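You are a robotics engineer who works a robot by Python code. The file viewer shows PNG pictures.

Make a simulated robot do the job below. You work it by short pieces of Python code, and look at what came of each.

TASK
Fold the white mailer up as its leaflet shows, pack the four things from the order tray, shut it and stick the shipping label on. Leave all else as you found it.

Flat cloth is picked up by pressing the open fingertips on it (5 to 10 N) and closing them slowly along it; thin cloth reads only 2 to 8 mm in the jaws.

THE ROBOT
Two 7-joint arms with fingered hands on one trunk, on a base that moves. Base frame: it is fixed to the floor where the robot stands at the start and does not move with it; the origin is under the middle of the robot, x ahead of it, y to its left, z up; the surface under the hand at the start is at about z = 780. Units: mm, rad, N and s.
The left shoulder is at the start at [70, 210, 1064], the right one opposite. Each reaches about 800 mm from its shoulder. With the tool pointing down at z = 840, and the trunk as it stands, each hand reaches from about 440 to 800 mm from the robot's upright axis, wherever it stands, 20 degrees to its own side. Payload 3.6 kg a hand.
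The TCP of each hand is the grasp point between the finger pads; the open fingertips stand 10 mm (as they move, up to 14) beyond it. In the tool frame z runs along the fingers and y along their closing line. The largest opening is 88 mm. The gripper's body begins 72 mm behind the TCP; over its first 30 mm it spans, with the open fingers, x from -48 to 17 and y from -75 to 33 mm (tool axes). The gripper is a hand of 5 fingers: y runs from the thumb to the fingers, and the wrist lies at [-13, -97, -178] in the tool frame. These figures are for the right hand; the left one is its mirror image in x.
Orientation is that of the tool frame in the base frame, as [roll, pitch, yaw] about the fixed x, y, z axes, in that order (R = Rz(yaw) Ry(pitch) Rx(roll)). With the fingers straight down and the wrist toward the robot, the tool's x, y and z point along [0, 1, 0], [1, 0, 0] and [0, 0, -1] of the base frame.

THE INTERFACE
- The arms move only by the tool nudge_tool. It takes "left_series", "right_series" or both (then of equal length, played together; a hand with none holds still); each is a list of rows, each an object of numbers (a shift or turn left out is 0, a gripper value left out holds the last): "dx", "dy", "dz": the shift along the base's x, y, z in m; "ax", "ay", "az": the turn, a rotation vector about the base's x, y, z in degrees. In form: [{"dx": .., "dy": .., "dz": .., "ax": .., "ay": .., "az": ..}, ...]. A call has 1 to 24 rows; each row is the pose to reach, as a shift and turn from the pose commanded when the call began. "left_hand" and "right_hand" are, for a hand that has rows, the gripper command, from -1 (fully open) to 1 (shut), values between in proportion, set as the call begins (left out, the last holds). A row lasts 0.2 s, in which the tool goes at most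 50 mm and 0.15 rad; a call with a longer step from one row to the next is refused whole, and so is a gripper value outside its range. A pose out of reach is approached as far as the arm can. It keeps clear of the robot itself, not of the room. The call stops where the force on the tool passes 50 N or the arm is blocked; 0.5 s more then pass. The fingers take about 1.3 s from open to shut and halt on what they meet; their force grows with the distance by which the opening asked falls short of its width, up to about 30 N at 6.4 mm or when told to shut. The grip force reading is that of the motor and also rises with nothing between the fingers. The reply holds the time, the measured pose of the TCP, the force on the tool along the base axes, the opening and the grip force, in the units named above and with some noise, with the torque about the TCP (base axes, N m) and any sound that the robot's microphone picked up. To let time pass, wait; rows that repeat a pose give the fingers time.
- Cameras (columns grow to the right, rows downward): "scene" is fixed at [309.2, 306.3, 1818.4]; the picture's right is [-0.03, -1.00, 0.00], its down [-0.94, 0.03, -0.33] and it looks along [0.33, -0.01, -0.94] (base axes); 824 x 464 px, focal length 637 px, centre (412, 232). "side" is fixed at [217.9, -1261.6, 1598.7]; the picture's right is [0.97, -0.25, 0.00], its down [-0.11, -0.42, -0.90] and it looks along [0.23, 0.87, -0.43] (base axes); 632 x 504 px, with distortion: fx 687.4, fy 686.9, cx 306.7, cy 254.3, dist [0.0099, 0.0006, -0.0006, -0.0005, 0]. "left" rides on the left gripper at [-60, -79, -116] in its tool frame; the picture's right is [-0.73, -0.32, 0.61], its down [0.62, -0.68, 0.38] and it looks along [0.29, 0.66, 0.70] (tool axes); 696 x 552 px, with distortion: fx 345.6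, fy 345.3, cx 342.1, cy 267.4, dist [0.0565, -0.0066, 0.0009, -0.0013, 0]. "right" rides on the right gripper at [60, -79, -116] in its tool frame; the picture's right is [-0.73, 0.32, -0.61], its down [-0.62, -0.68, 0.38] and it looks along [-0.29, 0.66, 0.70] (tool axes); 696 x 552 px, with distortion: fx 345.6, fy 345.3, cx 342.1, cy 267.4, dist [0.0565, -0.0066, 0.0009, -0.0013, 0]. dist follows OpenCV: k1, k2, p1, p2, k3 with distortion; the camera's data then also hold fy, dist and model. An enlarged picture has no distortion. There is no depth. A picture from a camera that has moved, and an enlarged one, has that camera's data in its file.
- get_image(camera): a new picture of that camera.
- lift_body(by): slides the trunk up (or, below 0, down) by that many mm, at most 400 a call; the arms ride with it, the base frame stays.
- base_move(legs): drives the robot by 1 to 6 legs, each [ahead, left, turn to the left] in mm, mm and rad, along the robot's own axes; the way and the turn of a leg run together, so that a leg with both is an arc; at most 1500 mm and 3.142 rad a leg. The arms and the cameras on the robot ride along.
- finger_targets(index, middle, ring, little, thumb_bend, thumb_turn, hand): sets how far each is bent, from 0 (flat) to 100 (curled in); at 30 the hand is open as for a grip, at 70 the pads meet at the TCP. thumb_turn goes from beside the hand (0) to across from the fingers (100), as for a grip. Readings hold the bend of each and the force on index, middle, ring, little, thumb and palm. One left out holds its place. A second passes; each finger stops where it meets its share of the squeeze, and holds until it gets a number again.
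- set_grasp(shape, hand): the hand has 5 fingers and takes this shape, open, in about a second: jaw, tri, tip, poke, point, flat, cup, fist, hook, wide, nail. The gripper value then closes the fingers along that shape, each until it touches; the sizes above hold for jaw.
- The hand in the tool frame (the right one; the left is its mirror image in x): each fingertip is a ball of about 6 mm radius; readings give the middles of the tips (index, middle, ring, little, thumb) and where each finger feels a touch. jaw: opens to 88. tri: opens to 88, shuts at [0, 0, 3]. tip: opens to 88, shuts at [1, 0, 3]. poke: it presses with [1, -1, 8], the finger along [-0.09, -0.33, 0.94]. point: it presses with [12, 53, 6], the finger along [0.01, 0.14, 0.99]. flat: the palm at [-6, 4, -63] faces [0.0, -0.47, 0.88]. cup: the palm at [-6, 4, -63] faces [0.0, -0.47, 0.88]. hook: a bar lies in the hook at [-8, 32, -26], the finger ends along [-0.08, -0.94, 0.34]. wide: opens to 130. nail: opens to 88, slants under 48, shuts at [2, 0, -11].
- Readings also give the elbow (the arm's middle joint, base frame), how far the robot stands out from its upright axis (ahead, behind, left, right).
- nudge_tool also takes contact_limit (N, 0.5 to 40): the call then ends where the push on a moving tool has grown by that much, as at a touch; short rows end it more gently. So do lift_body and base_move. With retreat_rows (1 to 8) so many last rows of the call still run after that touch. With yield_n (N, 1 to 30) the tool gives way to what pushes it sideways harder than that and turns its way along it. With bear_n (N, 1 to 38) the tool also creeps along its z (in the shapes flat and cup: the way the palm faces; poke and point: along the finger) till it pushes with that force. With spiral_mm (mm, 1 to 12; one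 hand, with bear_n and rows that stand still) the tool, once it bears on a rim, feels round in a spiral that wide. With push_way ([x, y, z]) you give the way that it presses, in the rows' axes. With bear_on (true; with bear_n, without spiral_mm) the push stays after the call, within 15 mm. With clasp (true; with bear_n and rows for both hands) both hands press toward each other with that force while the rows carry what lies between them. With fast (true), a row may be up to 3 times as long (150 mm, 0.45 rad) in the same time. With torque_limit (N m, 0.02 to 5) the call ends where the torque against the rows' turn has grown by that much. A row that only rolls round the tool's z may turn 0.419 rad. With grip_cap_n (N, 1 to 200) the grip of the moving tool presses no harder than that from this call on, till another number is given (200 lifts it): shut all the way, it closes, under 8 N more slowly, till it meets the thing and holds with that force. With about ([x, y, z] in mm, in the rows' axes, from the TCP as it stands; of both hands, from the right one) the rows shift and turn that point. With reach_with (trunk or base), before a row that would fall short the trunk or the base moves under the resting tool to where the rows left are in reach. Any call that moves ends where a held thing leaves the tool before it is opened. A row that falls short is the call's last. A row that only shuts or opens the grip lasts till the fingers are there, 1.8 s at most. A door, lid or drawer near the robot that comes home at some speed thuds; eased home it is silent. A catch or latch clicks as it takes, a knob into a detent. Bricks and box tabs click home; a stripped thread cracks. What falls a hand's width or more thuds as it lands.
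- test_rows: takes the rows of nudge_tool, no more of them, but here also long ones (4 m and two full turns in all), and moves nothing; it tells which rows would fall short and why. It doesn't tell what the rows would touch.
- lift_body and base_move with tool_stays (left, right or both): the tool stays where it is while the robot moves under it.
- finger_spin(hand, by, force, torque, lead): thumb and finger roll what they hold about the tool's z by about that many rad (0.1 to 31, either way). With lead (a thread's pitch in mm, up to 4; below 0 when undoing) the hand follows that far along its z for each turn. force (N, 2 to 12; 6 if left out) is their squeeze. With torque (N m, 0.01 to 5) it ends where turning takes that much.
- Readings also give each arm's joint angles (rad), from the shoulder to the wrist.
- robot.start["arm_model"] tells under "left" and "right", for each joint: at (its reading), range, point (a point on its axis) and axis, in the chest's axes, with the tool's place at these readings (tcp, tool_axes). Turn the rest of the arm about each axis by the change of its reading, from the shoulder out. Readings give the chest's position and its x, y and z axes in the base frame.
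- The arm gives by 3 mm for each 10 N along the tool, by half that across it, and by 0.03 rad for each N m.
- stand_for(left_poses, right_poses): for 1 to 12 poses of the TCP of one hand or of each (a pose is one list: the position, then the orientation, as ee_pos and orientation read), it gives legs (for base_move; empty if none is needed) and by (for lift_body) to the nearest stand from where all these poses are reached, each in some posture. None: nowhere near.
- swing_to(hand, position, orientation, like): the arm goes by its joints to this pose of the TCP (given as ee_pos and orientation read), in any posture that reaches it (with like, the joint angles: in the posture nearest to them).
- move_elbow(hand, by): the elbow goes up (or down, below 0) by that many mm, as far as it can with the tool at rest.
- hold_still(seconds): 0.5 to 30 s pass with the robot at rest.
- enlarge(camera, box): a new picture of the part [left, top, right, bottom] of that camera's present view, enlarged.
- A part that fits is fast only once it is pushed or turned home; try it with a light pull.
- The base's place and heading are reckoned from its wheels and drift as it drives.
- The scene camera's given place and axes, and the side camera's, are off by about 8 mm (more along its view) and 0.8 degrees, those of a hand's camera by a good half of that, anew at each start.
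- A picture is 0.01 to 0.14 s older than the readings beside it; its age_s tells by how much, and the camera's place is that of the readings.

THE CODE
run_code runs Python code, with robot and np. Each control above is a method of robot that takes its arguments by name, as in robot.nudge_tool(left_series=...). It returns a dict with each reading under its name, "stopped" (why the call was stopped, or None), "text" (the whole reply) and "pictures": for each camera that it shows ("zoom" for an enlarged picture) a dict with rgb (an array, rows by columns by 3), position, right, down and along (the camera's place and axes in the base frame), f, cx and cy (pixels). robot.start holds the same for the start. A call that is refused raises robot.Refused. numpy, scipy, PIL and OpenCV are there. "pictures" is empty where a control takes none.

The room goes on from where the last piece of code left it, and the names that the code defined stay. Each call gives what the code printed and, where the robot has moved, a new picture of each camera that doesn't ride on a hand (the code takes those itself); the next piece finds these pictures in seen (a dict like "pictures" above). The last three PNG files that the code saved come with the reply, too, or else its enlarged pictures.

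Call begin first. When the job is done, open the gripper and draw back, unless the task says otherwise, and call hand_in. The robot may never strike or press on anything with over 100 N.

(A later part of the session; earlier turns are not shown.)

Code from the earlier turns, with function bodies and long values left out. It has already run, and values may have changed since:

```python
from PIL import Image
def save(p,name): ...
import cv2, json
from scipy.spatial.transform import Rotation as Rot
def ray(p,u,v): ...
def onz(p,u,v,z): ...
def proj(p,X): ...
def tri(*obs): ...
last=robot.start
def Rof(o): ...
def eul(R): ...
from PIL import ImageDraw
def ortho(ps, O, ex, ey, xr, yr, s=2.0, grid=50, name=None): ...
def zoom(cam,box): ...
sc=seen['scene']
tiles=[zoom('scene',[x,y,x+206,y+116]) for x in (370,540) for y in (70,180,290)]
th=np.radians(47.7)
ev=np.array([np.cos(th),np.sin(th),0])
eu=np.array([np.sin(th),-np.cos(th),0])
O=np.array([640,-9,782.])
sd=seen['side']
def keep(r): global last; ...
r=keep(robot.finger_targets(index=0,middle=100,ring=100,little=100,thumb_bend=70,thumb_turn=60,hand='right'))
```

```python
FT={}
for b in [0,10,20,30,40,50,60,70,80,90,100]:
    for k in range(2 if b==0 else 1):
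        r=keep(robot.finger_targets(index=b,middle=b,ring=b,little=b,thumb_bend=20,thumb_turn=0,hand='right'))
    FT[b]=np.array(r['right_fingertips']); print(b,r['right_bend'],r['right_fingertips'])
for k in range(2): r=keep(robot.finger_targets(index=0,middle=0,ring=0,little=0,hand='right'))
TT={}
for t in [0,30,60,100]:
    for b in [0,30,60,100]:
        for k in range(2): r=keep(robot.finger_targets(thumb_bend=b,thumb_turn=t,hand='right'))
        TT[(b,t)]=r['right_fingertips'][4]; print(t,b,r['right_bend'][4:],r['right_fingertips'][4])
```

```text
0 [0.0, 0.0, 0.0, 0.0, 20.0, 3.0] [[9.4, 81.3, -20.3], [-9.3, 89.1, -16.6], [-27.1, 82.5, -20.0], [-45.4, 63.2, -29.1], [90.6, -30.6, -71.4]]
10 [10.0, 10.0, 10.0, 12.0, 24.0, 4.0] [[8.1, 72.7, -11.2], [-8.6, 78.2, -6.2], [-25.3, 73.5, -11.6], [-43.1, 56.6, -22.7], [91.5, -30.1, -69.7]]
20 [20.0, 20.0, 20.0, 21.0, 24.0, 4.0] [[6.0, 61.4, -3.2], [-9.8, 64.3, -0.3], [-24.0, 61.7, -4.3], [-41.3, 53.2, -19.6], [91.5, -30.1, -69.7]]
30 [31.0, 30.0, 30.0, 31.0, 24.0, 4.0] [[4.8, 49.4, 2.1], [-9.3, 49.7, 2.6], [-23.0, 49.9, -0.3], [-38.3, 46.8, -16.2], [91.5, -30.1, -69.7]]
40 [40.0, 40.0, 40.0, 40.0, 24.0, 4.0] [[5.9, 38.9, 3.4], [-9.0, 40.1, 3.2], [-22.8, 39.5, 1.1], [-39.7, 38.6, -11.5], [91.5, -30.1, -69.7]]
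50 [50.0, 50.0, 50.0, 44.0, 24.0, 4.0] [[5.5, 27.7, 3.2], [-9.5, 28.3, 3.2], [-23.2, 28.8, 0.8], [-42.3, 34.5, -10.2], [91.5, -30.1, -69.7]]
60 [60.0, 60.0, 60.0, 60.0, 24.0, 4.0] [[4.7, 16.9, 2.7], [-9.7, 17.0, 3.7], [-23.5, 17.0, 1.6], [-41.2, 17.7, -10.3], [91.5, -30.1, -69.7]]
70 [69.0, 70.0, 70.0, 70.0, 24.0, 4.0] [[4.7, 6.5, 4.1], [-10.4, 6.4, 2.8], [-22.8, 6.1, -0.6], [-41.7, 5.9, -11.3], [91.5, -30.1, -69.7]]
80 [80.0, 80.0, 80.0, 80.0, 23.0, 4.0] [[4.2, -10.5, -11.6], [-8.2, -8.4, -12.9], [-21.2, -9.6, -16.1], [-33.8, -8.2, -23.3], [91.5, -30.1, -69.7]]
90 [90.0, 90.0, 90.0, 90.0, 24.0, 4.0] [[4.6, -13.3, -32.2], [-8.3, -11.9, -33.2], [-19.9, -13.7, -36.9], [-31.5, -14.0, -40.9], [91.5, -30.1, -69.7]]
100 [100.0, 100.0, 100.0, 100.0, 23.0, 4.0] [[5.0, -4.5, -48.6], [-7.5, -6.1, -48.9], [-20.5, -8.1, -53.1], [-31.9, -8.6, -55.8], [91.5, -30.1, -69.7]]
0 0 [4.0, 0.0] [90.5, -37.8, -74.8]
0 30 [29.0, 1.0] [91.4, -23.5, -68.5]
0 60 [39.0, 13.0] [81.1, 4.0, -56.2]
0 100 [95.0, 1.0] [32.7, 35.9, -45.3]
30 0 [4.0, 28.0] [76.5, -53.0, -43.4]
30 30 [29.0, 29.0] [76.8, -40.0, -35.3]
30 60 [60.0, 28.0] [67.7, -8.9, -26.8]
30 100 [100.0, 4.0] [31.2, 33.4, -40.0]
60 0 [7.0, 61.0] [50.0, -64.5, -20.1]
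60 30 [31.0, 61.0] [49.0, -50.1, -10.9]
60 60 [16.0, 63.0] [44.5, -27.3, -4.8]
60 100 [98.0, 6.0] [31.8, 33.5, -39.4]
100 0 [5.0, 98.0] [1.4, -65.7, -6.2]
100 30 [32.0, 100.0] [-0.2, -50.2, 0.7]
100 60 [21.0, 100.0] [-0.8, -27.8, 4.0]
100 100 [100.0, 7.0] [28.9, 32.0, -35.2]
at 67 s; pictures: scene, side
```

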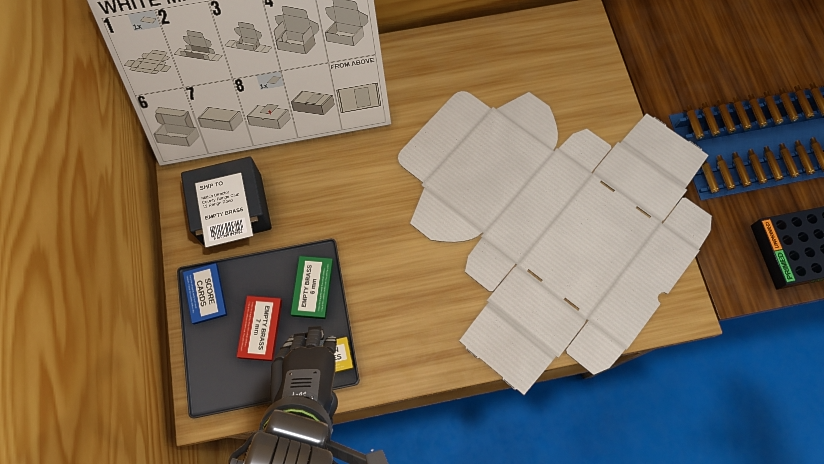

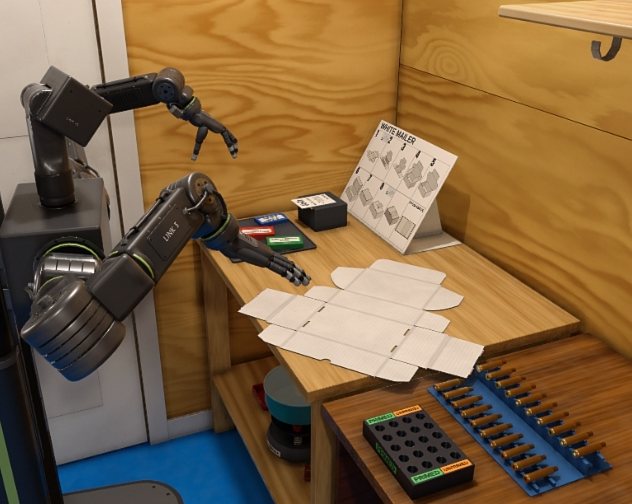

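```python
from scipy.spatial.transform import Slerp
from scipy.optimize import least_squares
AM=robot.start['arm_model']
def nrm(v): v=np.array(v,float); return v/np.linalg.norm(v)
def chest(r=None):
    r=r or last; return np.array(r['chest position'],float),np.array(r['chest axes'],float).T
def fk(h,q,ch=None,allpts=False):
    m=AM[h]; R=np.eye(3); t=np.zeros(3); pts=[]; axs=[]
    for i in range(7):
        a=nrm(m['axis'][i]); p=np.array(m['point'][i])
        pts.append(R@p+t); axs.append(R@a)
        Ri=Rot.from_rotvec(a*(q[i]-m['at'][i])).as_matrix()
        t=R@(p-Ri@p)+t; R=R@Ri
    P=R@np.array(m['tcp'])+t; RR=R@np.array(m['tool_axes']).T
    c,C=ch or chest()
    if allpts: return C@P+c,C@RR,np.array(pts)@C.T+c,np.array(axs)@C.T
    return C@P+c,C@RR
def pose(h,r=None):
    r=r or last; return np.array(r[h+'_ee_pos'],float),Rof(r[h+'_orientation'])
for h in ('left','right'):
    P,R=fk(h,last[h+'_joint angles']); p,R0=pose(h); print(P-p,np.degrees(Rot.from_matrix(R@R0.T).magnitude()))
def ik(h,p,R,q0=None,ch=None,it=60,wq=0.0):
    q=np.array(q0 if q0 is not None else last[h+'_joint angles'],float); lo,hi=np.array(AM[h]['range']).T
    for k in range(it):
        P,RR,pts,axs=fk(h,q,ch,True)
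        e=np.r_[(p-P)/300,Rot.from_matrix(R@RR.T).as_rotvec()]
        if np.linalg.norm(e)<1e-4: break
        J=np.r_[np.cross(axs,P-pts).T/300,axs.T]
        free=np.ones(7)
        for _ in range(3):
            Jf=J*free
            dq=Jf.T@np.linalg.solve(Jf@Jf.T+1e-3*np.eye(6),e)
            bad=((q<=lo+1e-3)&(dq<0))|((q>=hi-1e-3)&(dq>0))
            if not (bad&(free>0)).any(): break
            free[bad]=0
        s=np.abs(dq).max()
        if s>0.3: dq*=0.3/s
        q=np.clip(q+dq,lo,hi)
    return q,np.linalg.norm(e[:3])*300,np.degrees(np.linalg.norm(e[3:]))
def margin(h,q):
    lo,hi=np.array(AM[h]['range']).T; return np.minimum(q-lo,hi-q)
def iks(h,p,R,n=30,ch=None,seed=0):
    rng=np.random.default_rng(seed); lo,hi=np.array(AM[h]['range']).T; out=[]
    for k in range(n):
        q,e,a=ik(h,p,R,None if k==0 else rng.uniform(lo,hi),ch)
        if e<1 and a<0.5: out.append(q)
    out.sort(key=lambda q:-margin(h,q).min()); return out
def Rz(d): return Rot.from_euler('z',d,degrees=True).as_matrix()
def Rax(a,d): return Rot.from_rotvec(nrm(a)*np.radians(d)).as_matrix()
RD=np.array([[0,1,0],[1,0,0],[0,0,-1.]]).T
def ori(yaw=0,pitch=0,roll=0):
    # yaw: heading of tool y; pitch>0 tilts the fingers forward/up ; roll about heading axis
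    return Rz(yaw)@Rax([1,0,0],roll)@Rax([0,1,0],-pitch)@RD
def mir(h,v):
    v=np.array(v,float).copy()
    if h=='left': v[...,0]*=-1
    return v
def brief(r,hs=('left','right')):
    s=''
    for h in hs:
        s+=f"{h[0].upper()} p={np.array(r[h+'_ee_pos'])} F={np.array(r[h+'_wrist_force'])} ff={r[h+'_finger forces']} w={r[h+'_grip_width']} q={[round(x,2) for x in r[h+'_joint angles']]}\n"
    known=('clock','left_','right_','trunk travel','robot x','stands out','chest','right joints allow','left joints allow')
    ex=[l for l in r['text'].split('\n') if not l.startswith(known)]
    tt=[l for l in r['text'].split('\n') if 'touch' in l and l.startswith(('left_','right_'))]
    print(s+' '.join(ex+tt), '| stopped:',r['stopped']) if (ex or tt or r['stopped']) else print(s,end='')
def interp(p0,R0,wps,tip,step,astep):
    # wps: list of (tip position,R); returns list of TCP poses
    tip=np.array(tip,float); out=[]; a=p0+R0@tip; Ra=R0
    for (b,Rb) in wps:
        b=np.array(b,float); Rb=Ra if Rb is None else Rb
        rv=Rot.from_matrix(Rb@Ra.T).as_rotvec(); ang=np.linalg.norm(rv)
        n=max(1,int(np.ceil(max(np.linalg.norm(b-a)/step,ang/astep,(np.linalg.norm(b-a)+ang*np.linalg.norm(tip))/48)-1e-6)))
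        for i in range(1,n+1):
            Ri=Rot.from_rotvec(rv*i/n).as_matrix()@Ra; out.append((a+(b-a)*i/n-Ri@tip,Ri))
        a,Ra=b,Rb
    return out
def rows_of(p0,R0,ps):
    rows=[]
    for p,R in ps:
        d=(p-p0)/1000; a=np.degrees(Rot.from_matrix(R@R0.T).as_rotvec())
        rows.append(dict(dx=float(d[0]),dy=float(d[1]),dz=float(d[2]),ax=float(a[0]),ay=float(a[1]),az=float(a[2])))
    return rows
CMD={'left':None,'right':None}
def cmd(h):
    p,R=pose(h)
    if CMD[h] is not None and np.linalg.norm(CMD[h][0]-p)<6 and Rot.from_matrix(CMD[h][1]@R.T).magnitude()<0.04: return CMD[h]
    return p,R
def go(h,wps,tip=(0,0,0),step=30,astep=0.12,grip=None,quiet=False,check=True,**kw):
    if isinstance(wps,tuple): wps=[wps]
    p0,R0=cmd(h); ps=interp(p0,R0,wps,tip,step,astep)
    while ps:
        chunk,ps=ps[:24],ps[24:]
        rows=rows_of(p0,R0,chunk); a={h+'_series':rows}
        if grip is not None: a[h+'_hand']=grip
        r=keep(robot.nudge_tool(**a,**kw))
        if r['stopped'] or 'out of reach' in r['text'] or 'bear_n' in kw or 'yield_n' in kw:
            CMD[h]=None
            if r['stopped'] or 'out of reach' in r['text']: break
            p0,R0=pose(h)
        else:
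            CMD[h]=chunk[-1]; p0,R0=chunk[-1]
    if not quiet or r['stopped'] or 'out of reach' in r['text']: brief(r,(h,))
    return r
def go2(wl,wr,tl=(0,0,0),tr=(0,0,0),step=30,astep=0.12,**kw):
    if isinstance(wl,tuple): wl=[wl]
    if isinstance(wr,tuple): wr=[wr]
    S={}; P0={}
    for h,w,t in (('left',wl,tl),('right',wr,tr)):
        P0[h]=cmd(h); S[h]=interp(*P0[h],w,t,step,astep)
    n=max(len(S['left']),len(S['right']))
    for h in S: S[h]+= [S[h][-1]]*(n-len(S[h]))
    for k in range(0,n,24):
        r=keep(robot.nudge_tool(left_series=rows_of(*P0['left'],S['left'][k:k+24]),right_series=rows_of(*P0['right'],S['right'][k:k+24]),**kw))
        if r['stopped'] or 'out of reach' in r['text']:
            CMD['left']=CMD['right']=None; break
        for h in S: CMD[h]=P0[h]=S[h][k:k+24][-1]
    brief(r); return r
def rel(h,d,**kw):
    p,R=cmd(h); return go(h,[(p+np.array(d,float),R)],**kw)
def test(h,wps,tip=(0,0,0)):
    if isinstance(wps,tuple): wps=[wps]
    p0,R0=cmd(h); ps=[]; 
    for b,Rb in wps: ps.append((np.array(b,float)-Rb@np.array(tip,float),Rb))
    r=robot.test_rows(**{h+'_series':rows_of(p0,R0,ps)}); print(r['text']); return r
def swing(h,p,R,tip=(0,0,0),like=None):
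    p=np.array(p,float)-R@np.array(tip,float); a=dict(hand=h,position=[float(x) for x in p],orientation=[float(x) for x in eul(R)])
    if like is not None: a['like']=[float(x) for x in like]
    r=keep(robot.swing_to(**a)); CMD[h]=None; brief(r,(h,)); return r
def tips(h,r=None):
    r=r or last; p,R=pose(h,r); return np.array(r[h+'_fingertips'])@R.T+p
def pic(c): return robot.get_image(camera=c)['pictures'][c]
def shape(h,s):
    r=keep(robot.set_grasp(shape=s,hand=h)); return r
def fing(h,n=1,**k):
    for i in range(n): r=keep(robot.finger_targets(hand=h,**k))
    return r
shape('right','jaw');shape('right','jaw'); brief(last)
test('right',[([560,-100,980],ori(30))])
```

```text
[-3.1 -1.4  2.6] 0.17390430366528783
[-2.5 -3.   1.5] 0.20637042013966325
L p=[ 385.6  406.1 1078.3] F=[0.  0.5 0.6] ff=[0.1, 0.0, 0.1, 0.1, 0.0, 0.0] w=87.6 q=[0.68, 2.01, -0.25, 2.06, 1.88, -1.19, 0.37]
R p=[ 369.  -255.7 1047.3] F=[ 0.4 -0.1 -0.2] ff=[0.0, 0.0, 0.1, 0.0, 0.0, 0.0] w=82.7 q=[2.95, 1.32, -2.33, 2.42, 1.65, -1.42, 1.03]
every row is in reach
right fingertips at the last pose, as now bent (base frame): [[601.0, -71.0, 977.0], [608.0, -83.0, 976.0], [616.0, -95.0, 979.0], [619.0, -108.0, 995.0], [515.0, -125.0, 978.0]]
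at 69 s; pictures: scene, side
```

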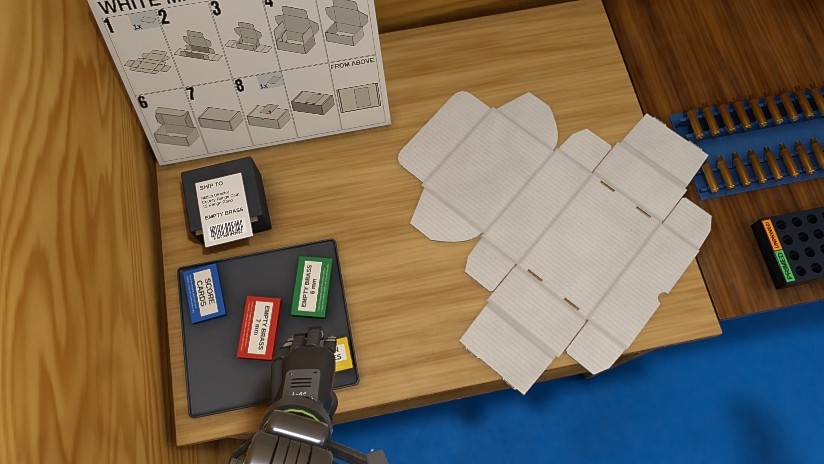

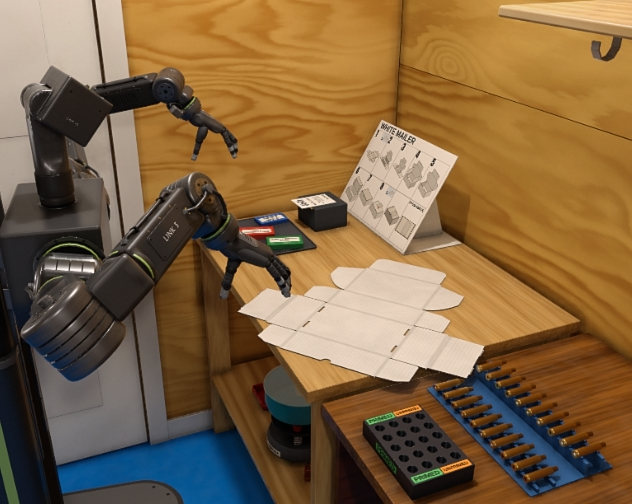

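```python
CAL=[]
shape('right','fist');shape('left','fist')
def snap(h):
    r=keep(robot.hold_still(seconds=0.5)); r=robot.get_image(camera=h); p=r['pictures'][h]; CAL.append((h,p)); return p
for p,R in [([520,-150,1000],ori(20)),([600,-60,930],ori(40)),([650,-20,900],ori(70,-10)),([560,20,930],ori(10,-20)),([560,-50,930],ori(-15,-15,0)),([620,-100,960],ori(50,-25,20)),([560,-200,950],ori(60,10,10)),([480,-260,1000],ori(20))]:
    r=go('right',(p,R),quiet=True,step=40); snap('right')
for p,R in [([480,300,1000],ori(-10)),([580,180,930],ori(-20)),([620,80,920],ori(-60,-10)),([600,120,930],ori(10,-20)),([560,150,950],ori(-40,-25,-20)),([650,200,940],ori(20,-5,10)),([480,380,1000],ori(0))]:
    r=go('left',(p,R),quiet=True,step=40); snap('left')
def sheet(ims,name,cols=4,w=348):
    ims=[Image.fromarray(i) if isinstance(i,np.ndarray) else i for i in ims]
    ims=[i.resize((w,int(i.size[1]*w/i.size[0])),Image.LANCZOS) for i in ims]; hh=max(i.size[1] for i in ims)
    S=Image.new('RGB',(w*cols,hh*((len(ims)+cols-1)//cols)))
    for k,i in enumerate(ims): S.paste(i,(w*(k%cols),hh*(k//cols)))
    S.save(name)
sheet([p['rgb'] for h,p in CAL],'a.png',cols=5,w=280)
brief(last)
```

```text
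R p=[611.1 -95.4 955.6] F=[-0.3 -1.3  0.3] ff=[0.0, 0.0, 0.1, 0.0, 0.0, 0.2] w=80.6 q=[1.95, 0.1, -2.47, 0.62, 2.85, -1.41, -0.48]
right hand out of reach, approached as far as the arm can: row 11 (row 11: joint 5, 6 at its end (1 is at the shoulder); short by 10.0 mm and 0.14 rad) | stopped: None
L p=[602.6 118.2 926.8] F=[-0.4  0.   0. ] ff=[0.0, 0.1, 0.0, 0.1, 0.1, 0.1] w=0.0 q=[-1.15, 2.56, 1.07, 1.46, 1.95, -0.83, -0.02]
left hand out of reach, approached as far as the arm can: row 4 (row 4: joint 1, 2 at its end (1 is at the shoulder); short by 7.0 mm and 0.052 rad) | stopped: None
L p=[601.6 120.3 925.6] F=[ 0.2 -0.5  0.7] ff=[0.0, 0.0, 0.1, 0.0, 0.0, 0.0] w=0.0 q=[-1.15, 2.56, 1.08, 1.48, 1.87, -0.85, 0.14]
left hand out of reach, approached as far as the arm can: row 2 (row 2: joint 1, 2 at its end (1 is at the shoulder); short by 1.0 mm and 0.105 rad) | stopped: None
L p=[590.1 128.6 933.5] F=[ 0.  -0.5  0.5] ff=[0.0, 0.0, 0.1, 0.0, 0.0, 0.0] w=0.0 q=[-1.17, 2.55, 1.13, 1.41, 2.01, -0.97, 0.02]
left hand out of reach, approached as far as the arm can: row 2 (row 2: joint 1, 2 at its end (1 is at the shoulder); short by 12.0 mm and 0.122 rad) | stopped: None
L p=[618.  165.9 936.5] F=[ 0.6 -0.7 -0.8] ff=[0.0, 0.1, 0.1, 0.0, 0.0, 0.0] w=0.0 q=[-1.15, 2.56, 1.13, 1.45, 1.61, -1.07, 0.68]
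left hand out of reach, approached as far as the arm can: row 5 (row 5: joint 1, 2 at its end (1 is at the shoulder); short by 6.0 mm and 0.052 rad) | stopped: None
L p=[ 480.2  380.6 1000.6] F=[-0.1 -0.5 -0.7] ff=[0.0, 0.1, 0.1, 0.1, 0.1, 0.0] w=0.0 q=[-0.58, 1.71, 0.87, 1.97, 1.47, -1.22, 0.55]
R p=[ 479.7 -259.3 1000.1] F=[-0.2  1.   0.8] ff=[0.0, 0.0, 0.1, 0.0, 0.0, 0.0] w=80.6 q=[2.4, 1.23, -2.13, 2.09, 1.59, -1.07, 0.52]
at 107 s; pictures: scene, side, a.png
```

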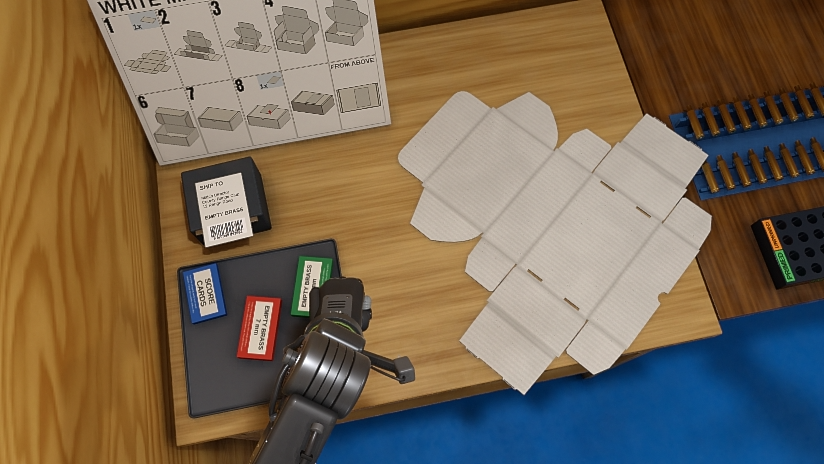

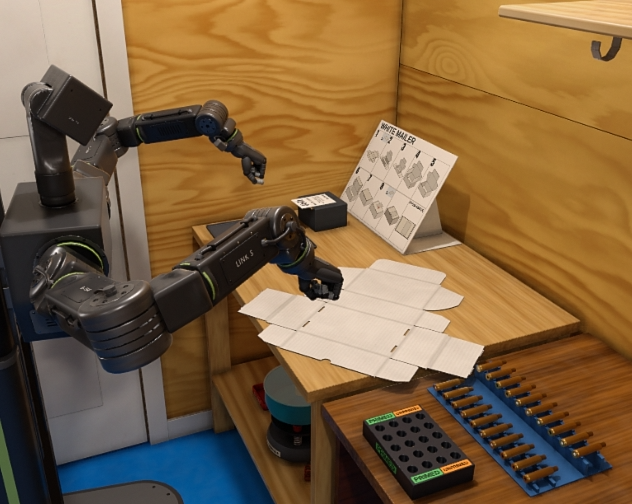

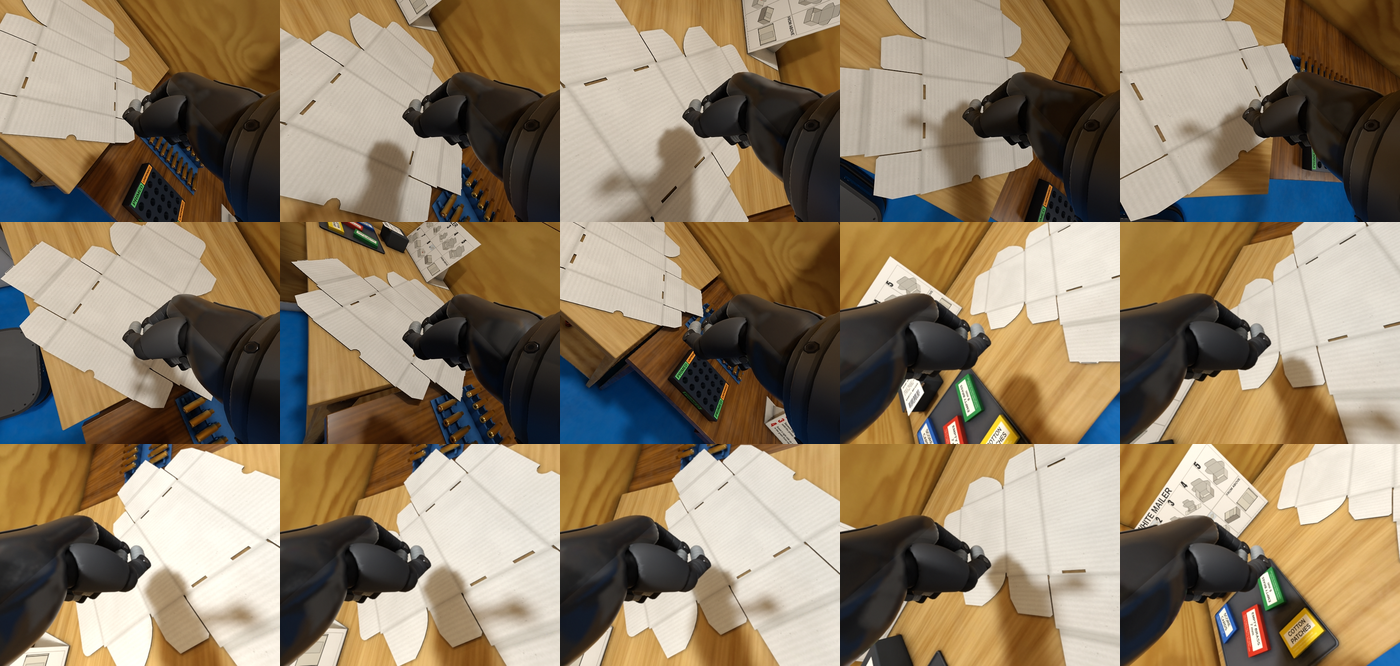

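```python
feat=np.array([(-108,37.5),(-107.5,-38),(105.5,38),(106,-37.5),(0,-143),(-275,65),(-275,-67),(273,66),(274,-65),(-179,131),(175,132),(-178,-132),(177,-131),(-173,258),(168,259),(-104,287),(99,287),(-92,353),(87,353),(-108,150),(104,150),(-178,73),(175,74),(-178,-75),(176,-73)],float)
def white(rgb):
    f=rgb.astype(np.float32)+4; w=f[...,2]/f[...,0]; b=f.min(2)
    return np.clip((w-0.5)/0.3,0,1)*np.clip((b-30)/50,0,1)*np.clip((1.35-w)/0.2,0,1)
def orth(ps,O,ex,ey,xr,yr,s): return np.array(ortho(ps,O,ex,ey,xr,yr,s,grid=0))
s_=2.0
REF=[white(orth([sc]+tiles,O+eu*f[0]+ev*f[1],eu,ev,(-20,20),(-20,20),s_)) for f in feat]
CORR={c:np.zeros(6) for c in ('scene','side','left','right')}
def corr(c,p,x=None):
    x=CORR[c] if x is None else x
    A=np.array([p['right'],p['down'],p['along']],float).T
    q=dict(p); q['position']=np.array(p['position'])+A@x[:3]; B=A@Rot.from_rotvec(x[3:]/100).as_matrix()
    q['right'],q['down'],q['along']=B.T; return q
P3=np.array([O+eu*f[0]+ev*f[1] for f in feat])
views=CAL+[('side',robot.enlarge(camera='side',box=[230,240,500,400])['pictures']['zoom'])]
def match(W,thr):
    obs=[]
    for vi,(c,p) in enumerate(views):
        pc=corr(c,p)
        for k in range(len(feat)):
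            im=orth(pc,P3[k],eu,ev,(-20-W,20+W),(-20-W,20+W),s_)
            if (im.max(2)<45).mean()>0.15: continue
            m=cv2.matchTemplate(white(im),cv2.GaussianBlur(REF[k],(0,0),1.0),cv2.TM_CCOEFF_NORMED); _,mx,_,loc=cv2.minMaxLoc(m)
            if mx<thr or min(loc)==0 or max(loc)==m.shape[0]-1: continue
            X=P3[k]+eu*(loc[0]/s_-W)+ev*(W-loc[1]/s_); obs.append((vi,k,proj(pc,X)[0],mx))
    return obs
scuv=proj(sc,P3); cams=['scene','side','left','right']
def solve(obs):
    def res(x):
        C={c:x[6*i:6*i+6] for i,c in enumerate(cams)}; z=x[24]; P=np.c_[x[25:].reshape(-1,2),np.full(len(feat),z)]
        out=[((proj(corr('scene',sc,C['scene']),P)-scuv)/0.3).ravel()]
        for vi,(c,p) in enumerate(views):
            o=[t for t in obs if t[0]==vi]
            if o: out.append(((proj(corr(c,p,C[c]),P[[t[1] for t in o]])-np.array([t[2] for t in o]))/1.0).ravel())
        for c in cams: out.append(C[c]/(np.array([6,6,10,1,1,1])*(1 if c in('scene','side') else 0.6)))
        return np.concatenate(out)
    x0=np.r_[np.concatenate([CORR[c] for c in cams]),P3[0,2],P3[:,:2].ravel()]
    return least_squares(res,x0,loss='soft_l1')
for W,thr in ((22,0.85),(8,0.8)):
    obs=match(W,thr); S=solve(obs); x=S.x
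    for i,c in enumerate(cams): CORR[c]=x[6*i:6*i+6]
    P3=np.c_[x[25:].reshape(-1,2),np.full(len(feat),x[24])]
    print(len(obs),[sum(t[0]==v for t in obs) for v in range(len(views))],np.median(abs(S.fun)),np.percentile(abs(S.fun),90),x[24]); 
    for c in cams: print(c,np.round(CORR[c],2).tolist())
print(P3[:9])
```

```text
181 [12, 12, 10, 10, 7, 11, 12, 12, 13, 11, 12, 12, 11, 11, 7, 18] 0.33526528997705896 1.1725804535079192 782.5688630654367
scene [-3.82, 0.81, -2.01, 0.01, -0.16, 0.41]
side [-2.36, 1.29, -2.34, 0.2, -1.13, -0.65]
left [0.84, 1.79, 9.97, -0.22, 0.0, 0.06]
right [3.45, 6.01, -7.63, 0.25, -0.4, 0.31]
188 [13, 14, 11, 12, 8, 11, 13, 12, 13, 11, 12, 12, 11, 11, 7, 17] 0.34398797305193796 1.2092574983499675 782.8127200222517
scene [-5.19, 2.9, -1.87, 0.22, -0.05, 0.38]
side [-2.16, 0.13, -3.63, 0.16, -1.13, -0.65]
left [0.18, 1.93, 9.84, -0.18, 0.06, 0.01]
right [4.17, 5.7, -8.25, 0.19, -0.45, 0.26]
[[ 583.9   97.4  782.8]
 [ 533.1   41.4  782.8]
 [ 741.9  -46.6  782.8]
 [ 690.9 -102.4  782.8]
 [ 541.4 -108.6  782.8]
 [ 479.3  230.6  782.8]
 [ 390.1  133.2  782.8]
 [ 884.5 -138.8  782.8]
 [ 796.3 -236.5  782.8]]
at 107 s; pictures: 131_zoom.png
```

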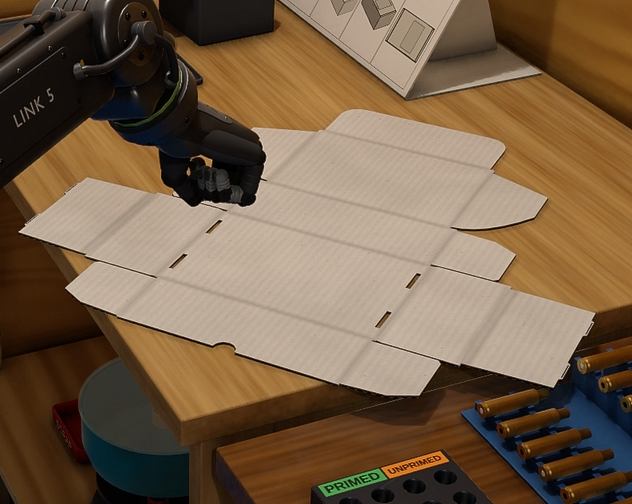

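```python
def pic(c): return corr(c,robot.get_image(camera=c)['pictures'][c])
def zoom(c,box): return corr(c,robot.enlarge(camera=c,box=[int(b) for b in box])['pictures']['zoom'])
sc=pic('scene'); sd=pic('side')
A=onz(sc,177,446,780);B=onz(sc,721,333,780);Cc=onz(sc,608,0,780)
print(A,B,Cc,np.degrees(np.arctan2(B[0]-A[0],A[1]-B[1])),np.degrees(np.arctan2(Cc[1]-B[1],Cc[0]-B[0])))
print('bench rack corner',tri((sc,702,201),(sd,428,387)),'block',tri((sc,762,219),(sd,363,420)))
def ikall(h,p,R,ch,n=10):
    s=iks(h,p,R,n=n,ch=ch)
    return s
TM=np.array([-9.3,89.1,-16.6])
tests=[('right',(-130,-20,-10),ori(20,15),TM),('right',(-30,-20,50),ori(20,0),TM),('left',(0,200,0),ori(-40,0),(0,0,0)),('left',(20,50,0),ori(-60,-30),TM),('right',(150,-90,10),ori(90,0),TM),('right',(40,-90,70),ori(90,0),TM),('right',(-50,-180,-10),ori(20,10),TM),('right',(0,-110,130),ori(90,-10),TM),('right',(0,-110,40),ori(90,0),(0,0,0)),('right',(0,-90,30),ori(90,-50),TM),('right',(100,0,280),ori(60,0),TM),('right',(-72,0,60),ori(0,0),(0,0,0))]
for D in (520,600,680):
  for dz in (0,120):
    ch=(np.array([-D,0,1064+dz-782.]),np.eye(3)); o=[]
    for h,p,R,t in tests:
        s=iks(h,np.array(p,float)-R@mir(h,t),R,n=8,ch=ch); o.append(round(margin(h,s[0]).min(),2) if s else None)
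    print(D,dz,o)
```

```text
[331.4 676.2 780. ] [ 476.9 -198.   780. ] [1141.7 -102.9  780. ] 9.454109939818245 8.137538764403802
bench rack corner (array([ 719.5, -220.2,  760.9]), [2.7, 2.7]) block (array([ 613.1, -292.3,  783.7]), [54.5, 54.5])
520 0 [np.float64(0.01), np.float64(0.17), np.float64(0.0), None, None, np.float64(0.38), np.float64(0.1), np.float64(0.26), np.float64(0.54), np.float64(0.07), np.float64(0.4), np.float64(0.18)]
520 120 [np.float64(0.0), np.float64(0.31), np.float64(0.26), None, None, np.float64(0.5), np.float64(0.32), np.float64(0.49), np.float64(0.65), np.float64(0.26), np.float64(0.6), np.float64(0.15)]
600 0 [np.float64(0.07), np.float64(0.41), np.float64(0.02), None, None, np.float64(0.12), np.float64(0.34), np.float64(0.12), np.float64(0.33), np.float64(0.0), np.float64(0.25), np.float64(0.33)]
600 120 [np.float64(0.21), np.float64(0.39), np.float64(0.31), np.float64(0.1), None, None, np.float64(0.49), np.float64(0.31), np.float64(0.4), np.float64(0.17), np.float64(0.49), np.float64(0.35)]
680 0 [np.float64(0.32), np.float64(0.39), np.float64(0.02), None, None, None, np.float64(0.43), None, None, None, None, np.float64(0.44)]
680 120 [np.float64(0.44), np.float64(0.39), np.float64(0.47), None, None, None, np.float64(0.61), None, None, None, None, np.float64(0.41)]
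at 107 s; pictures: none, as the robot has not moved
```

```python
# refined blank model
c0=P3[:4].mean(0); d=(P3[2]+P3[3]-P3[0]-P3[1]); eu=nrm(d); ev=np.array([-eu[1],eu[0],0]); th0=np.degrees(np.arctan2(ev[1],ev[0])); print(c0,th0)
print(np.c_[(P3-c0)@eu,(P3-c0)@ev].T)
half=[(0,361),(80,361),(97,340),(97,289),(102,289),(102,283),(171,258),(171,211),(140,170),(102,151),(111,150),(152,144),(177,131),(177,75),(113,73),(192,73),(274,66),(277,50),(277,-50),(274,-66),(192,-73),(113,-73),(177,-75),(177,-131),(152,-144),(111,-150),(0,-150)]
OUT=np.array(half+[(-u,v) for u,v in half[::-1]],float)
class Fr:
    def __init__(s,x,y,th,z=782.8): s.o=np.array([x,y,z],float); s.th=th; s.v=Rz(th)@[1,0,0]; s.u=Rz(th)@[0,-1,0]
    def P(s,u,v,z=0): return s.o+s.u*u+s.v*v+np.array([0,0,z])
    def L(s,X): X=np.array(X,float)-s.o; return np.stack([X@s.u,X@s.v,X[...,2]],-1)
    def R(s,yaw=0,pitch=0,roll=0): return ori(s.th+yaw,pitch,roll)
    def __repr__(s): return f'Fr({s.o[0]:.1f},{s.o[1]:.1f},{s.th:.2f})'
TB=Fr(476.9,-198,9.45)   # table frame: u<0 along the front edge, v depth
F0=Fr(c0[0],c0[1],th0); c1=TB.P(-300,88); F1=Fr(c1[0],c1[1],9.45); print(F1)
I=ortho([sc],[0,0,782],[0,-1,0],[1,0,0],(-700,400),(250,1150),s=0.9,grid=100); d=ImageDraw.Draw(I)
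for t in np.linspace(0,1,6):
    F=Fr(*(F0.o+(F1.o-F0.o)*t)[:2],F0.th+(F1.th-F0.th)*t)
    d.line([((-p[1]+700)*0.9,(1150-p[0])*0.9) for p in [F.P(u,v) for u,v in OUT]],fill=(255,int(255*t),0))
I.save('a.png')
save(zoom('side',[340,330,560,504]),'b.png')
```

```text
[637.4  -2.5 782.8] 47.663291579023316
[[-106.9 -106.7  106.9  106.7    0.4 -273.9 -274.3  274.4  275.  -177.6  176.6 -177.5  177.6 -171.1  170.3 -102.   101.5  -89.7   89.7 -106.6  106.
  -176.7  176.5 -177.4  176.8]
 [  37.8  -37.8   37.8  -37.8 -143.1   65.9  -66.2   65.7  -65.9  131.3  131.9 -131.2 -131.7  258.7  258.7  287.5  286.7  353.6  352.9  150.3  149.8
    73.6   73.7  -74.7  -73.6]]
Fr(514.4,112.4,9.45)
at 107 s; pictures: a.png, b.png
```

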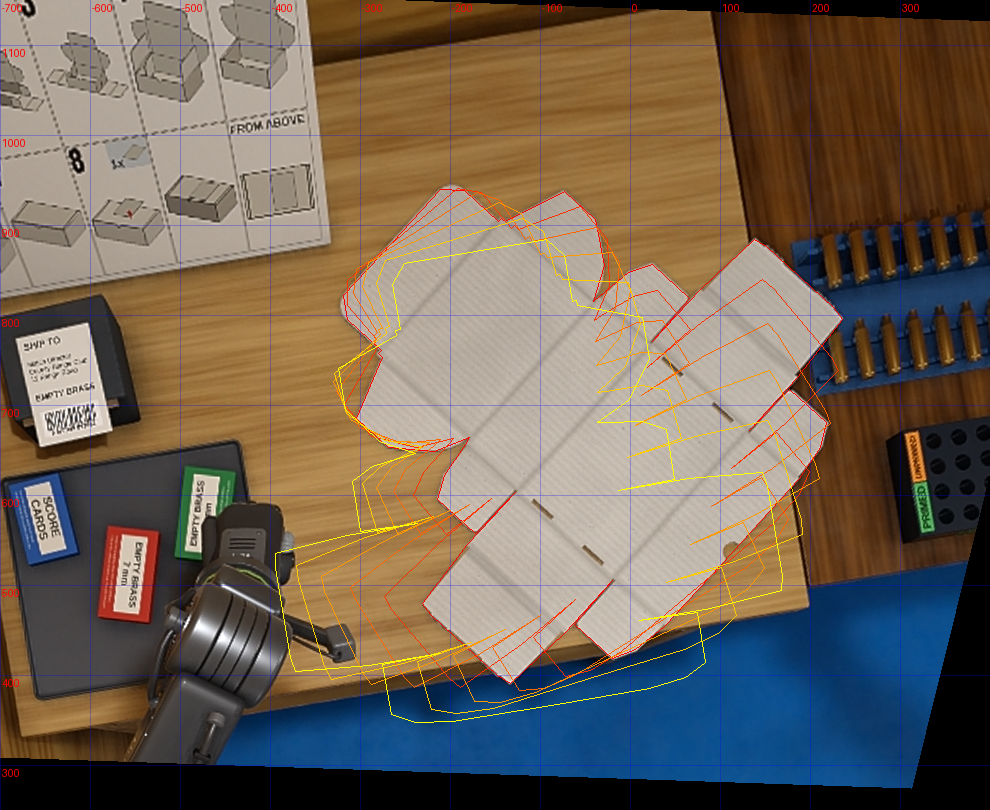

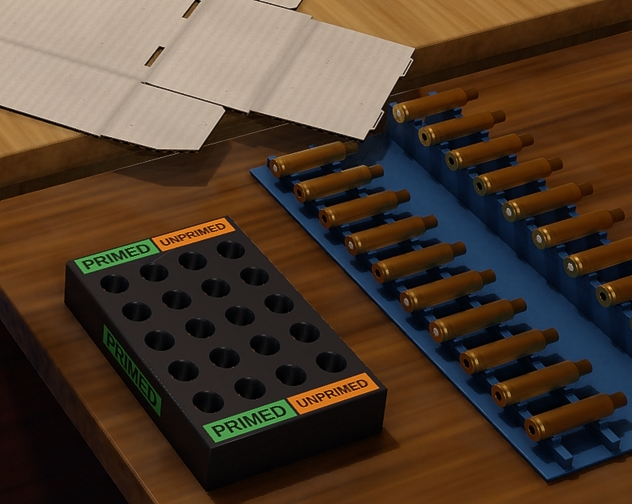

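```python
r=keep(robot.lift_body(by=120)); CMD['left']=CMD['right']=None
shape('right','jaw');shape('right','jaw')
go('right',[(F0.P(10,0,150),F0.R()),(F0.P(10,0,25),F0.R())])
r=go('right',(F0.P(10,0,0),F0.R()),step=3,contact_limit=3)
print(tips('right'))
r=keep(robot.hold_still(seconds=0.5)); brief(r); print(r['text'])
save(pic('right'),'a.png')
```

```text
R p=[646.  -11.6 811. ] F=[-0.1 -0.4  0.8] ff=[0.1, 0.1, 0.0, 0.0, 0.1, 0.0] w=81.5 q=[1.35, 0.2, -1.9, 0.88, 1.8, -0.51, -0.26]
R p=[646.3  -9.9 792.9] F=[0.2 0.7 0.1] ff=[0.0, 0.5, 0.0, 0.0, 0.0, 0.0] w=81.5 q=[1.3, 0.17, -1.87, 0.81, 1.81, -0.51, -0.31]
stopped in row 8 (right hand): the force on the tool changed by as much as was asked; the commanded pose now lies on the row's line, as far along as the tool got right_touch: [-, [-7.9, 51.6, 10.8], -, -, -] | stopped: stopped in row 8 (right hand): the force on the tool changed by as much as was asked; the commanded pose now lies on the row's line, as far along as the tool got
[[675.4  29.8 790.5]
 [686.   20.9 789.3]
 [697.1  11.6 791.8]
 [705.3   1.3 808. ]
 [612.8 -47.3 792. ]]
L p=[ 480.4  382.2 1118.9] F=[ 0.4 -0.2 -0.5] ff=[0.0, 0.1, 0.0, 0.1, 0.0, 0.1] w=0.0 q=[-0.59, 1.71, 0.89, 1.98, 1.47, -1.23, 0.55]
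R p=[645.8 -10.  792.9] F=[-0.1  0.2  1.2] ff=[0.0, 0.6, 0.0, 0.0, 0.0, 0.0] w=81.5 q=[1.3, 0.17, -1.87, 0.81, 1.81, -0.51, -0.31]
right_touch: [-, [-7.9, 52.8, 9.8], -, -, -] | stopped: None
clock: 118.8
left_ee_pos: [480.4, 382.2, 1118.9]
left_orientation: [-3.141, 0.005, 1.573]
left_wrist_force: [0.4, -0.2, -0.5]
left_mean force: [-0.11, -0.02, 0.37]
left_ft_torque: [-0.01, 0.01, 0.02]
left_grip_width: 0.0
left_grasp_force: 0.0
left_shape: fist
left_bend: [100.0, 100.0, 100.0, 100.0, 85.0, 85.0]
left_finger forces: [0.0, 0.1, 0.0, 0.1, 0.0, 0.1]
left_fingertips: [[-4.7, -4.3, -48.7], [8.0, -6.2, -48.0], [20.7, -8.0, -52.9], [31.4, -7.8, -56.9], [-16.8, 15.5, -15.4]]
left_joint angles: [-0.593, 1.71, 0.894, 1.976, 1.473, -1.232, 0.55]
left_elbow: [119.4, 509.6, 1227.8]
right_ee_pos: [645.8, -10.0, 792.9]
right_orientation: [-3.14, -0.003, 2.408]
right_wrist_force: [-0.1, 0.2, 1.2]
right_mean force: [0.07, 0.33, 0.81]
right_ft_torque: [0.04, -0.07, 0.0]
right_grip_width: 81.5
right_grasp_force: 0.1
right_shape: jaw
right_bend: [31.0, 30.0, 30.0, 30.0, 36.0, 97.0]
right_finger forces: [0.0, 0.6, 0.0, 0.0, 0.0, 0.0]
right_fingertips: [[5.0, 49.0, 2.3], [-8.9, 49.5, 3.5], [-23.3, 50.0, 0.9], [-36.2, 47.8, -15.4], [-0.2, -50.2, 1.0]]
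right_touch: [-, [-7.9, 52.8, 9.8], -, -, -]
right_joint angles: [1.299, 0.169, -1.868, 0.812, 1.81, -0.51, -0.309]
right_elbow: [364.4, -235.8, 1089.7]
trunk travel left (down, up): [-720.0, 220.0]
robot x, y, heading: [-0.4, -3.1, 0.0]
stands out: [714.0, 267.0, 580.0, 308.0]
chest position: [3.2, 1.1, 1184.2]
chest axes: [[1.0, 0.0, -0.0028], [0.0, 1.0, -0.0014], [0.0028, 0.0014, 1.0]]
at 119 s; pictures: scene, side, a.png
```

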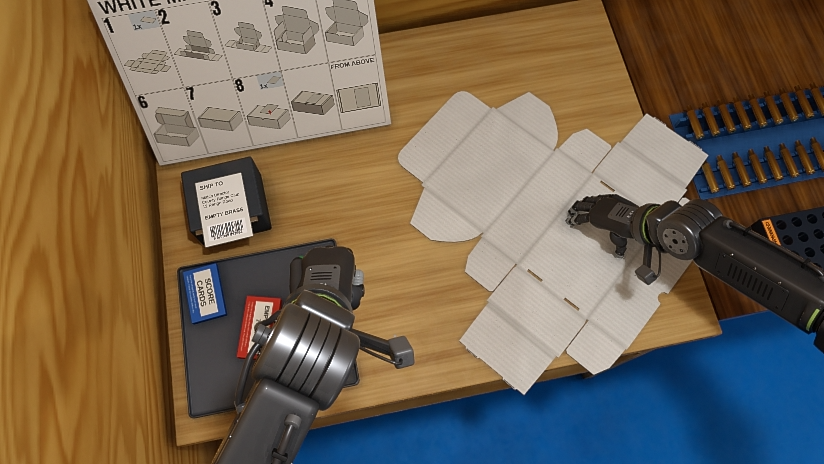

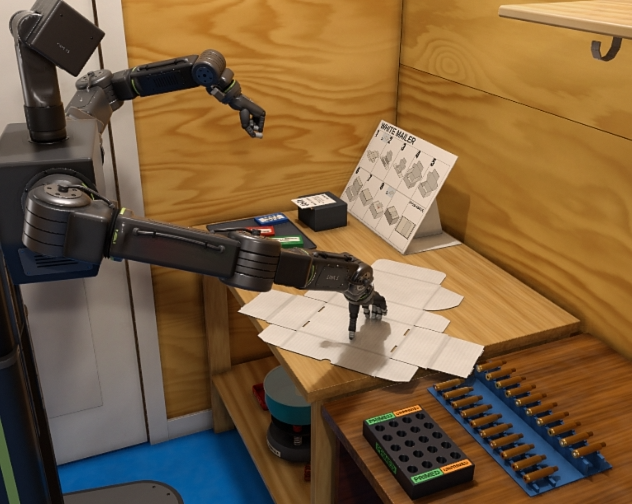

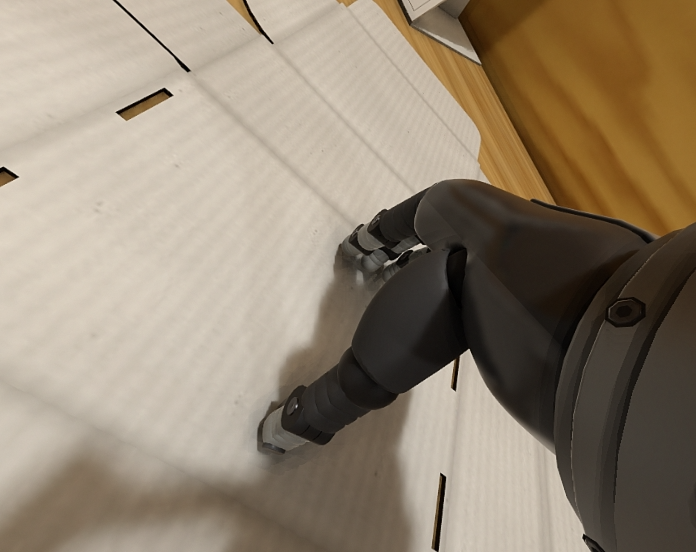

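```python
def brief(r,hs=('left','right')):
    s=''
    for h in hs:
        F=r.get(h+'_mean force',r[h+'_wrist_force'])
        s+=f"{h[0].upper()} p={np.array(r[h+'_ee_pos'])} F={np.array(F)} ff={r[h+'_finger forces']} w={r[h+'_grip_width']} q={[round(x,2) for x in r[h+'_joint angles']]}\n"
    known=('clock','left_','right_','trunk travel','robot x','stands out','chest','right joints allow','left joints allow')
    ex=[l[:230] for l in r['text'].split('\n') if not l.startswith(known)]
    print(s+(' '.join(ex)+'\n' if ex else ''),end='')
def still(t=0.6,hs=('left','right'),show=True):
    r=keep(robot.hold_still(seconds=t))
    if show: brief(r,hs)
    return r
Rp=lambda F:F.R(0,-1.3)
go('right',(F0.P(10,0,6.0),Rp(F0)),step=1); still(hs=('right',))
```

```text
R p=[646.1  -9.5 791.9] F=[-0.4 -0.8  8.4] ff=[0.0, 8.6, 0.0, 0.0, 0.0, 0.1] w=81.3 q=[1.29, 0.16, -1.87, 0.8, 1.81, -0.52, -0.31]
R p=[646.3  -9.3 791.9] F=[-1.3 -1.1  8.4] ff=[0.0, 8.5, 0.0, 0.1, 0.1, 0.0] w=81.2 q=[1.29, 0.16, -1.86, 0.8, 1.81, -0.52, -0.31]
at 123 s; pictures: scene, side
```

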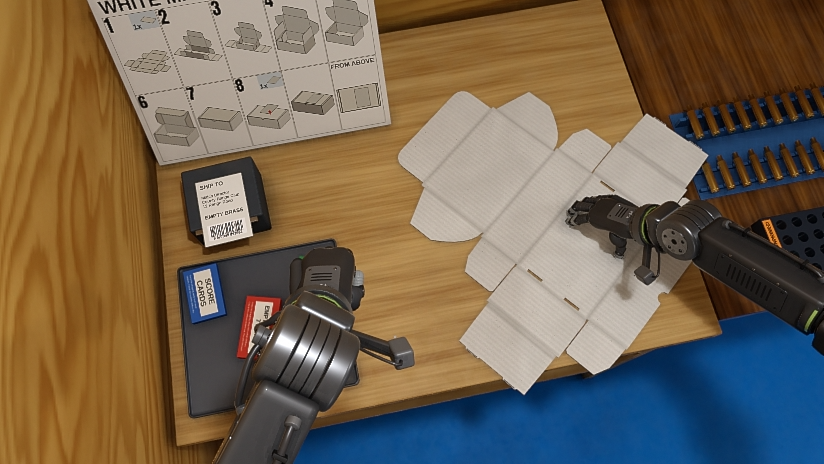

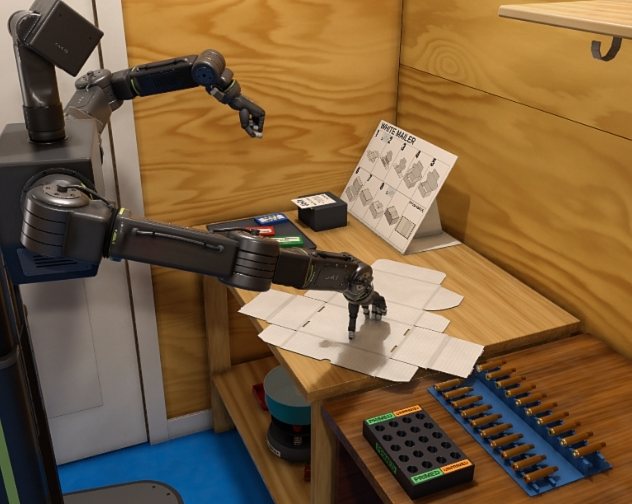

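```python
Rp=lambda F:F.R(0,1.4)
go('right',(F0.P(10,0,5.0),Rp(F0)),step=1,astep=0.02); still(hs=('right',)); print(tips('right'))
```

```text
R p=[645.8  -9.7 790.9] F=[ 0.8 -0.8  6.6] ff=[0.0, 4.5, 0.0, 0.1, 2.0, 0.0] w=81.0 q=[1.29, 0.19, -1.87, 0.84, 1.79, -0.46, -0.29]
R p=[645.6 -10.  791.1] F=[ 1.1 -0.6  5.7] ff=[0.0, 5.0, 0.0, 0.0, 1.3, 0.0] w=81.6 q=[1.29, 0.19, -1.87, 0.84, 1.79, -0.46, -0.29]
[[675.   29.6 790.2]
 [685.4  21.3 788.8]
 [696.5  11.2 791.6]
 [704.3   0.6 807.8]
 [611.9 -47.2 788.7]]
at 127 s; pictures: scene, side
```

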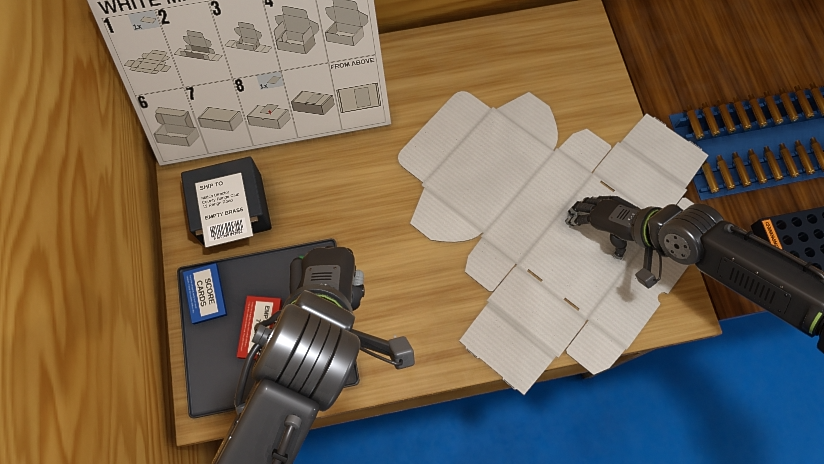

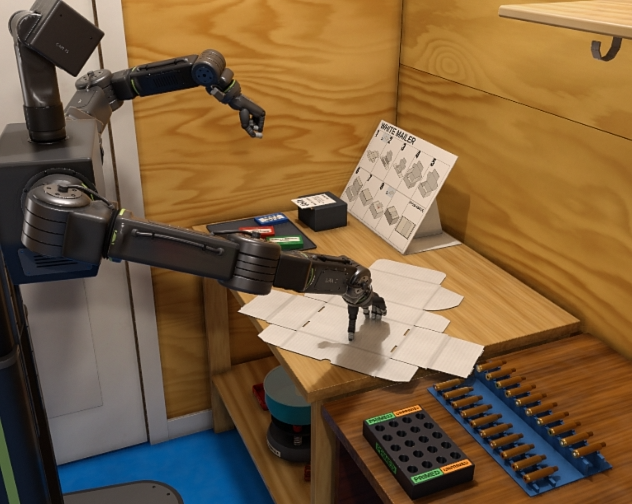

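```python
Rp=lambda F:F.R(0,2.0)
go('right',(F0.P(10,0,4.0),Rp(F0)),step=1,astep=0.02)
p=F0.P(-50,-10); Fa=Fr(p[0],p[1],F0.th-4)
go('right',(Fa.P(10,0,4.0),Rp(Fa)),step=5,astep=0.02); still(hs=('right',))
def outline(F,p,I=None,col=(255,0,0),lines=None):
    I=I or Image.fromarray(p['rgb']); d=ImageDraw.Draw(I)
    for L in (lines or [[F.P(u,v) for u,v in OUT]]): d.line([tuple(x) for x in proj(p,L)],fill=col)
    return I
outline(Fa,zoom('scene',[330,60,740,420])).save('a.png')
```

```text
R p=[645.6 -10.2 791.4] F=[0.8 0.1 9.4] ff=[0.0, 1.7, 0.0, 0.0, 7.1, 0.1] w=79.4 q=[1.29, 0.19, -1.87, 0.84, 1.78, -0.46, -0.28]
R p=[601.   15.1 792.1] F=[ 3.3 -2.5  7. ] ff=[0.0, 0.5, 0.0, 0.0, 7.2, 0.0] w=78.7 q=[1.41, 0.22, -2.08, 1.16, 1.28, -0.36, 0.5]
R p=[601.2  16.  792.2] F=[ 2.7 -1.8  8.1] ff=[0.0, 0.1, 0.0, 0.0, 7.8, 0.1] w=78.8 q=[1.41, 0.22, -2.08, 1.16, 1.27, -0.36, 0.51]
at 133 s; pictures: scene, side, a.png
```

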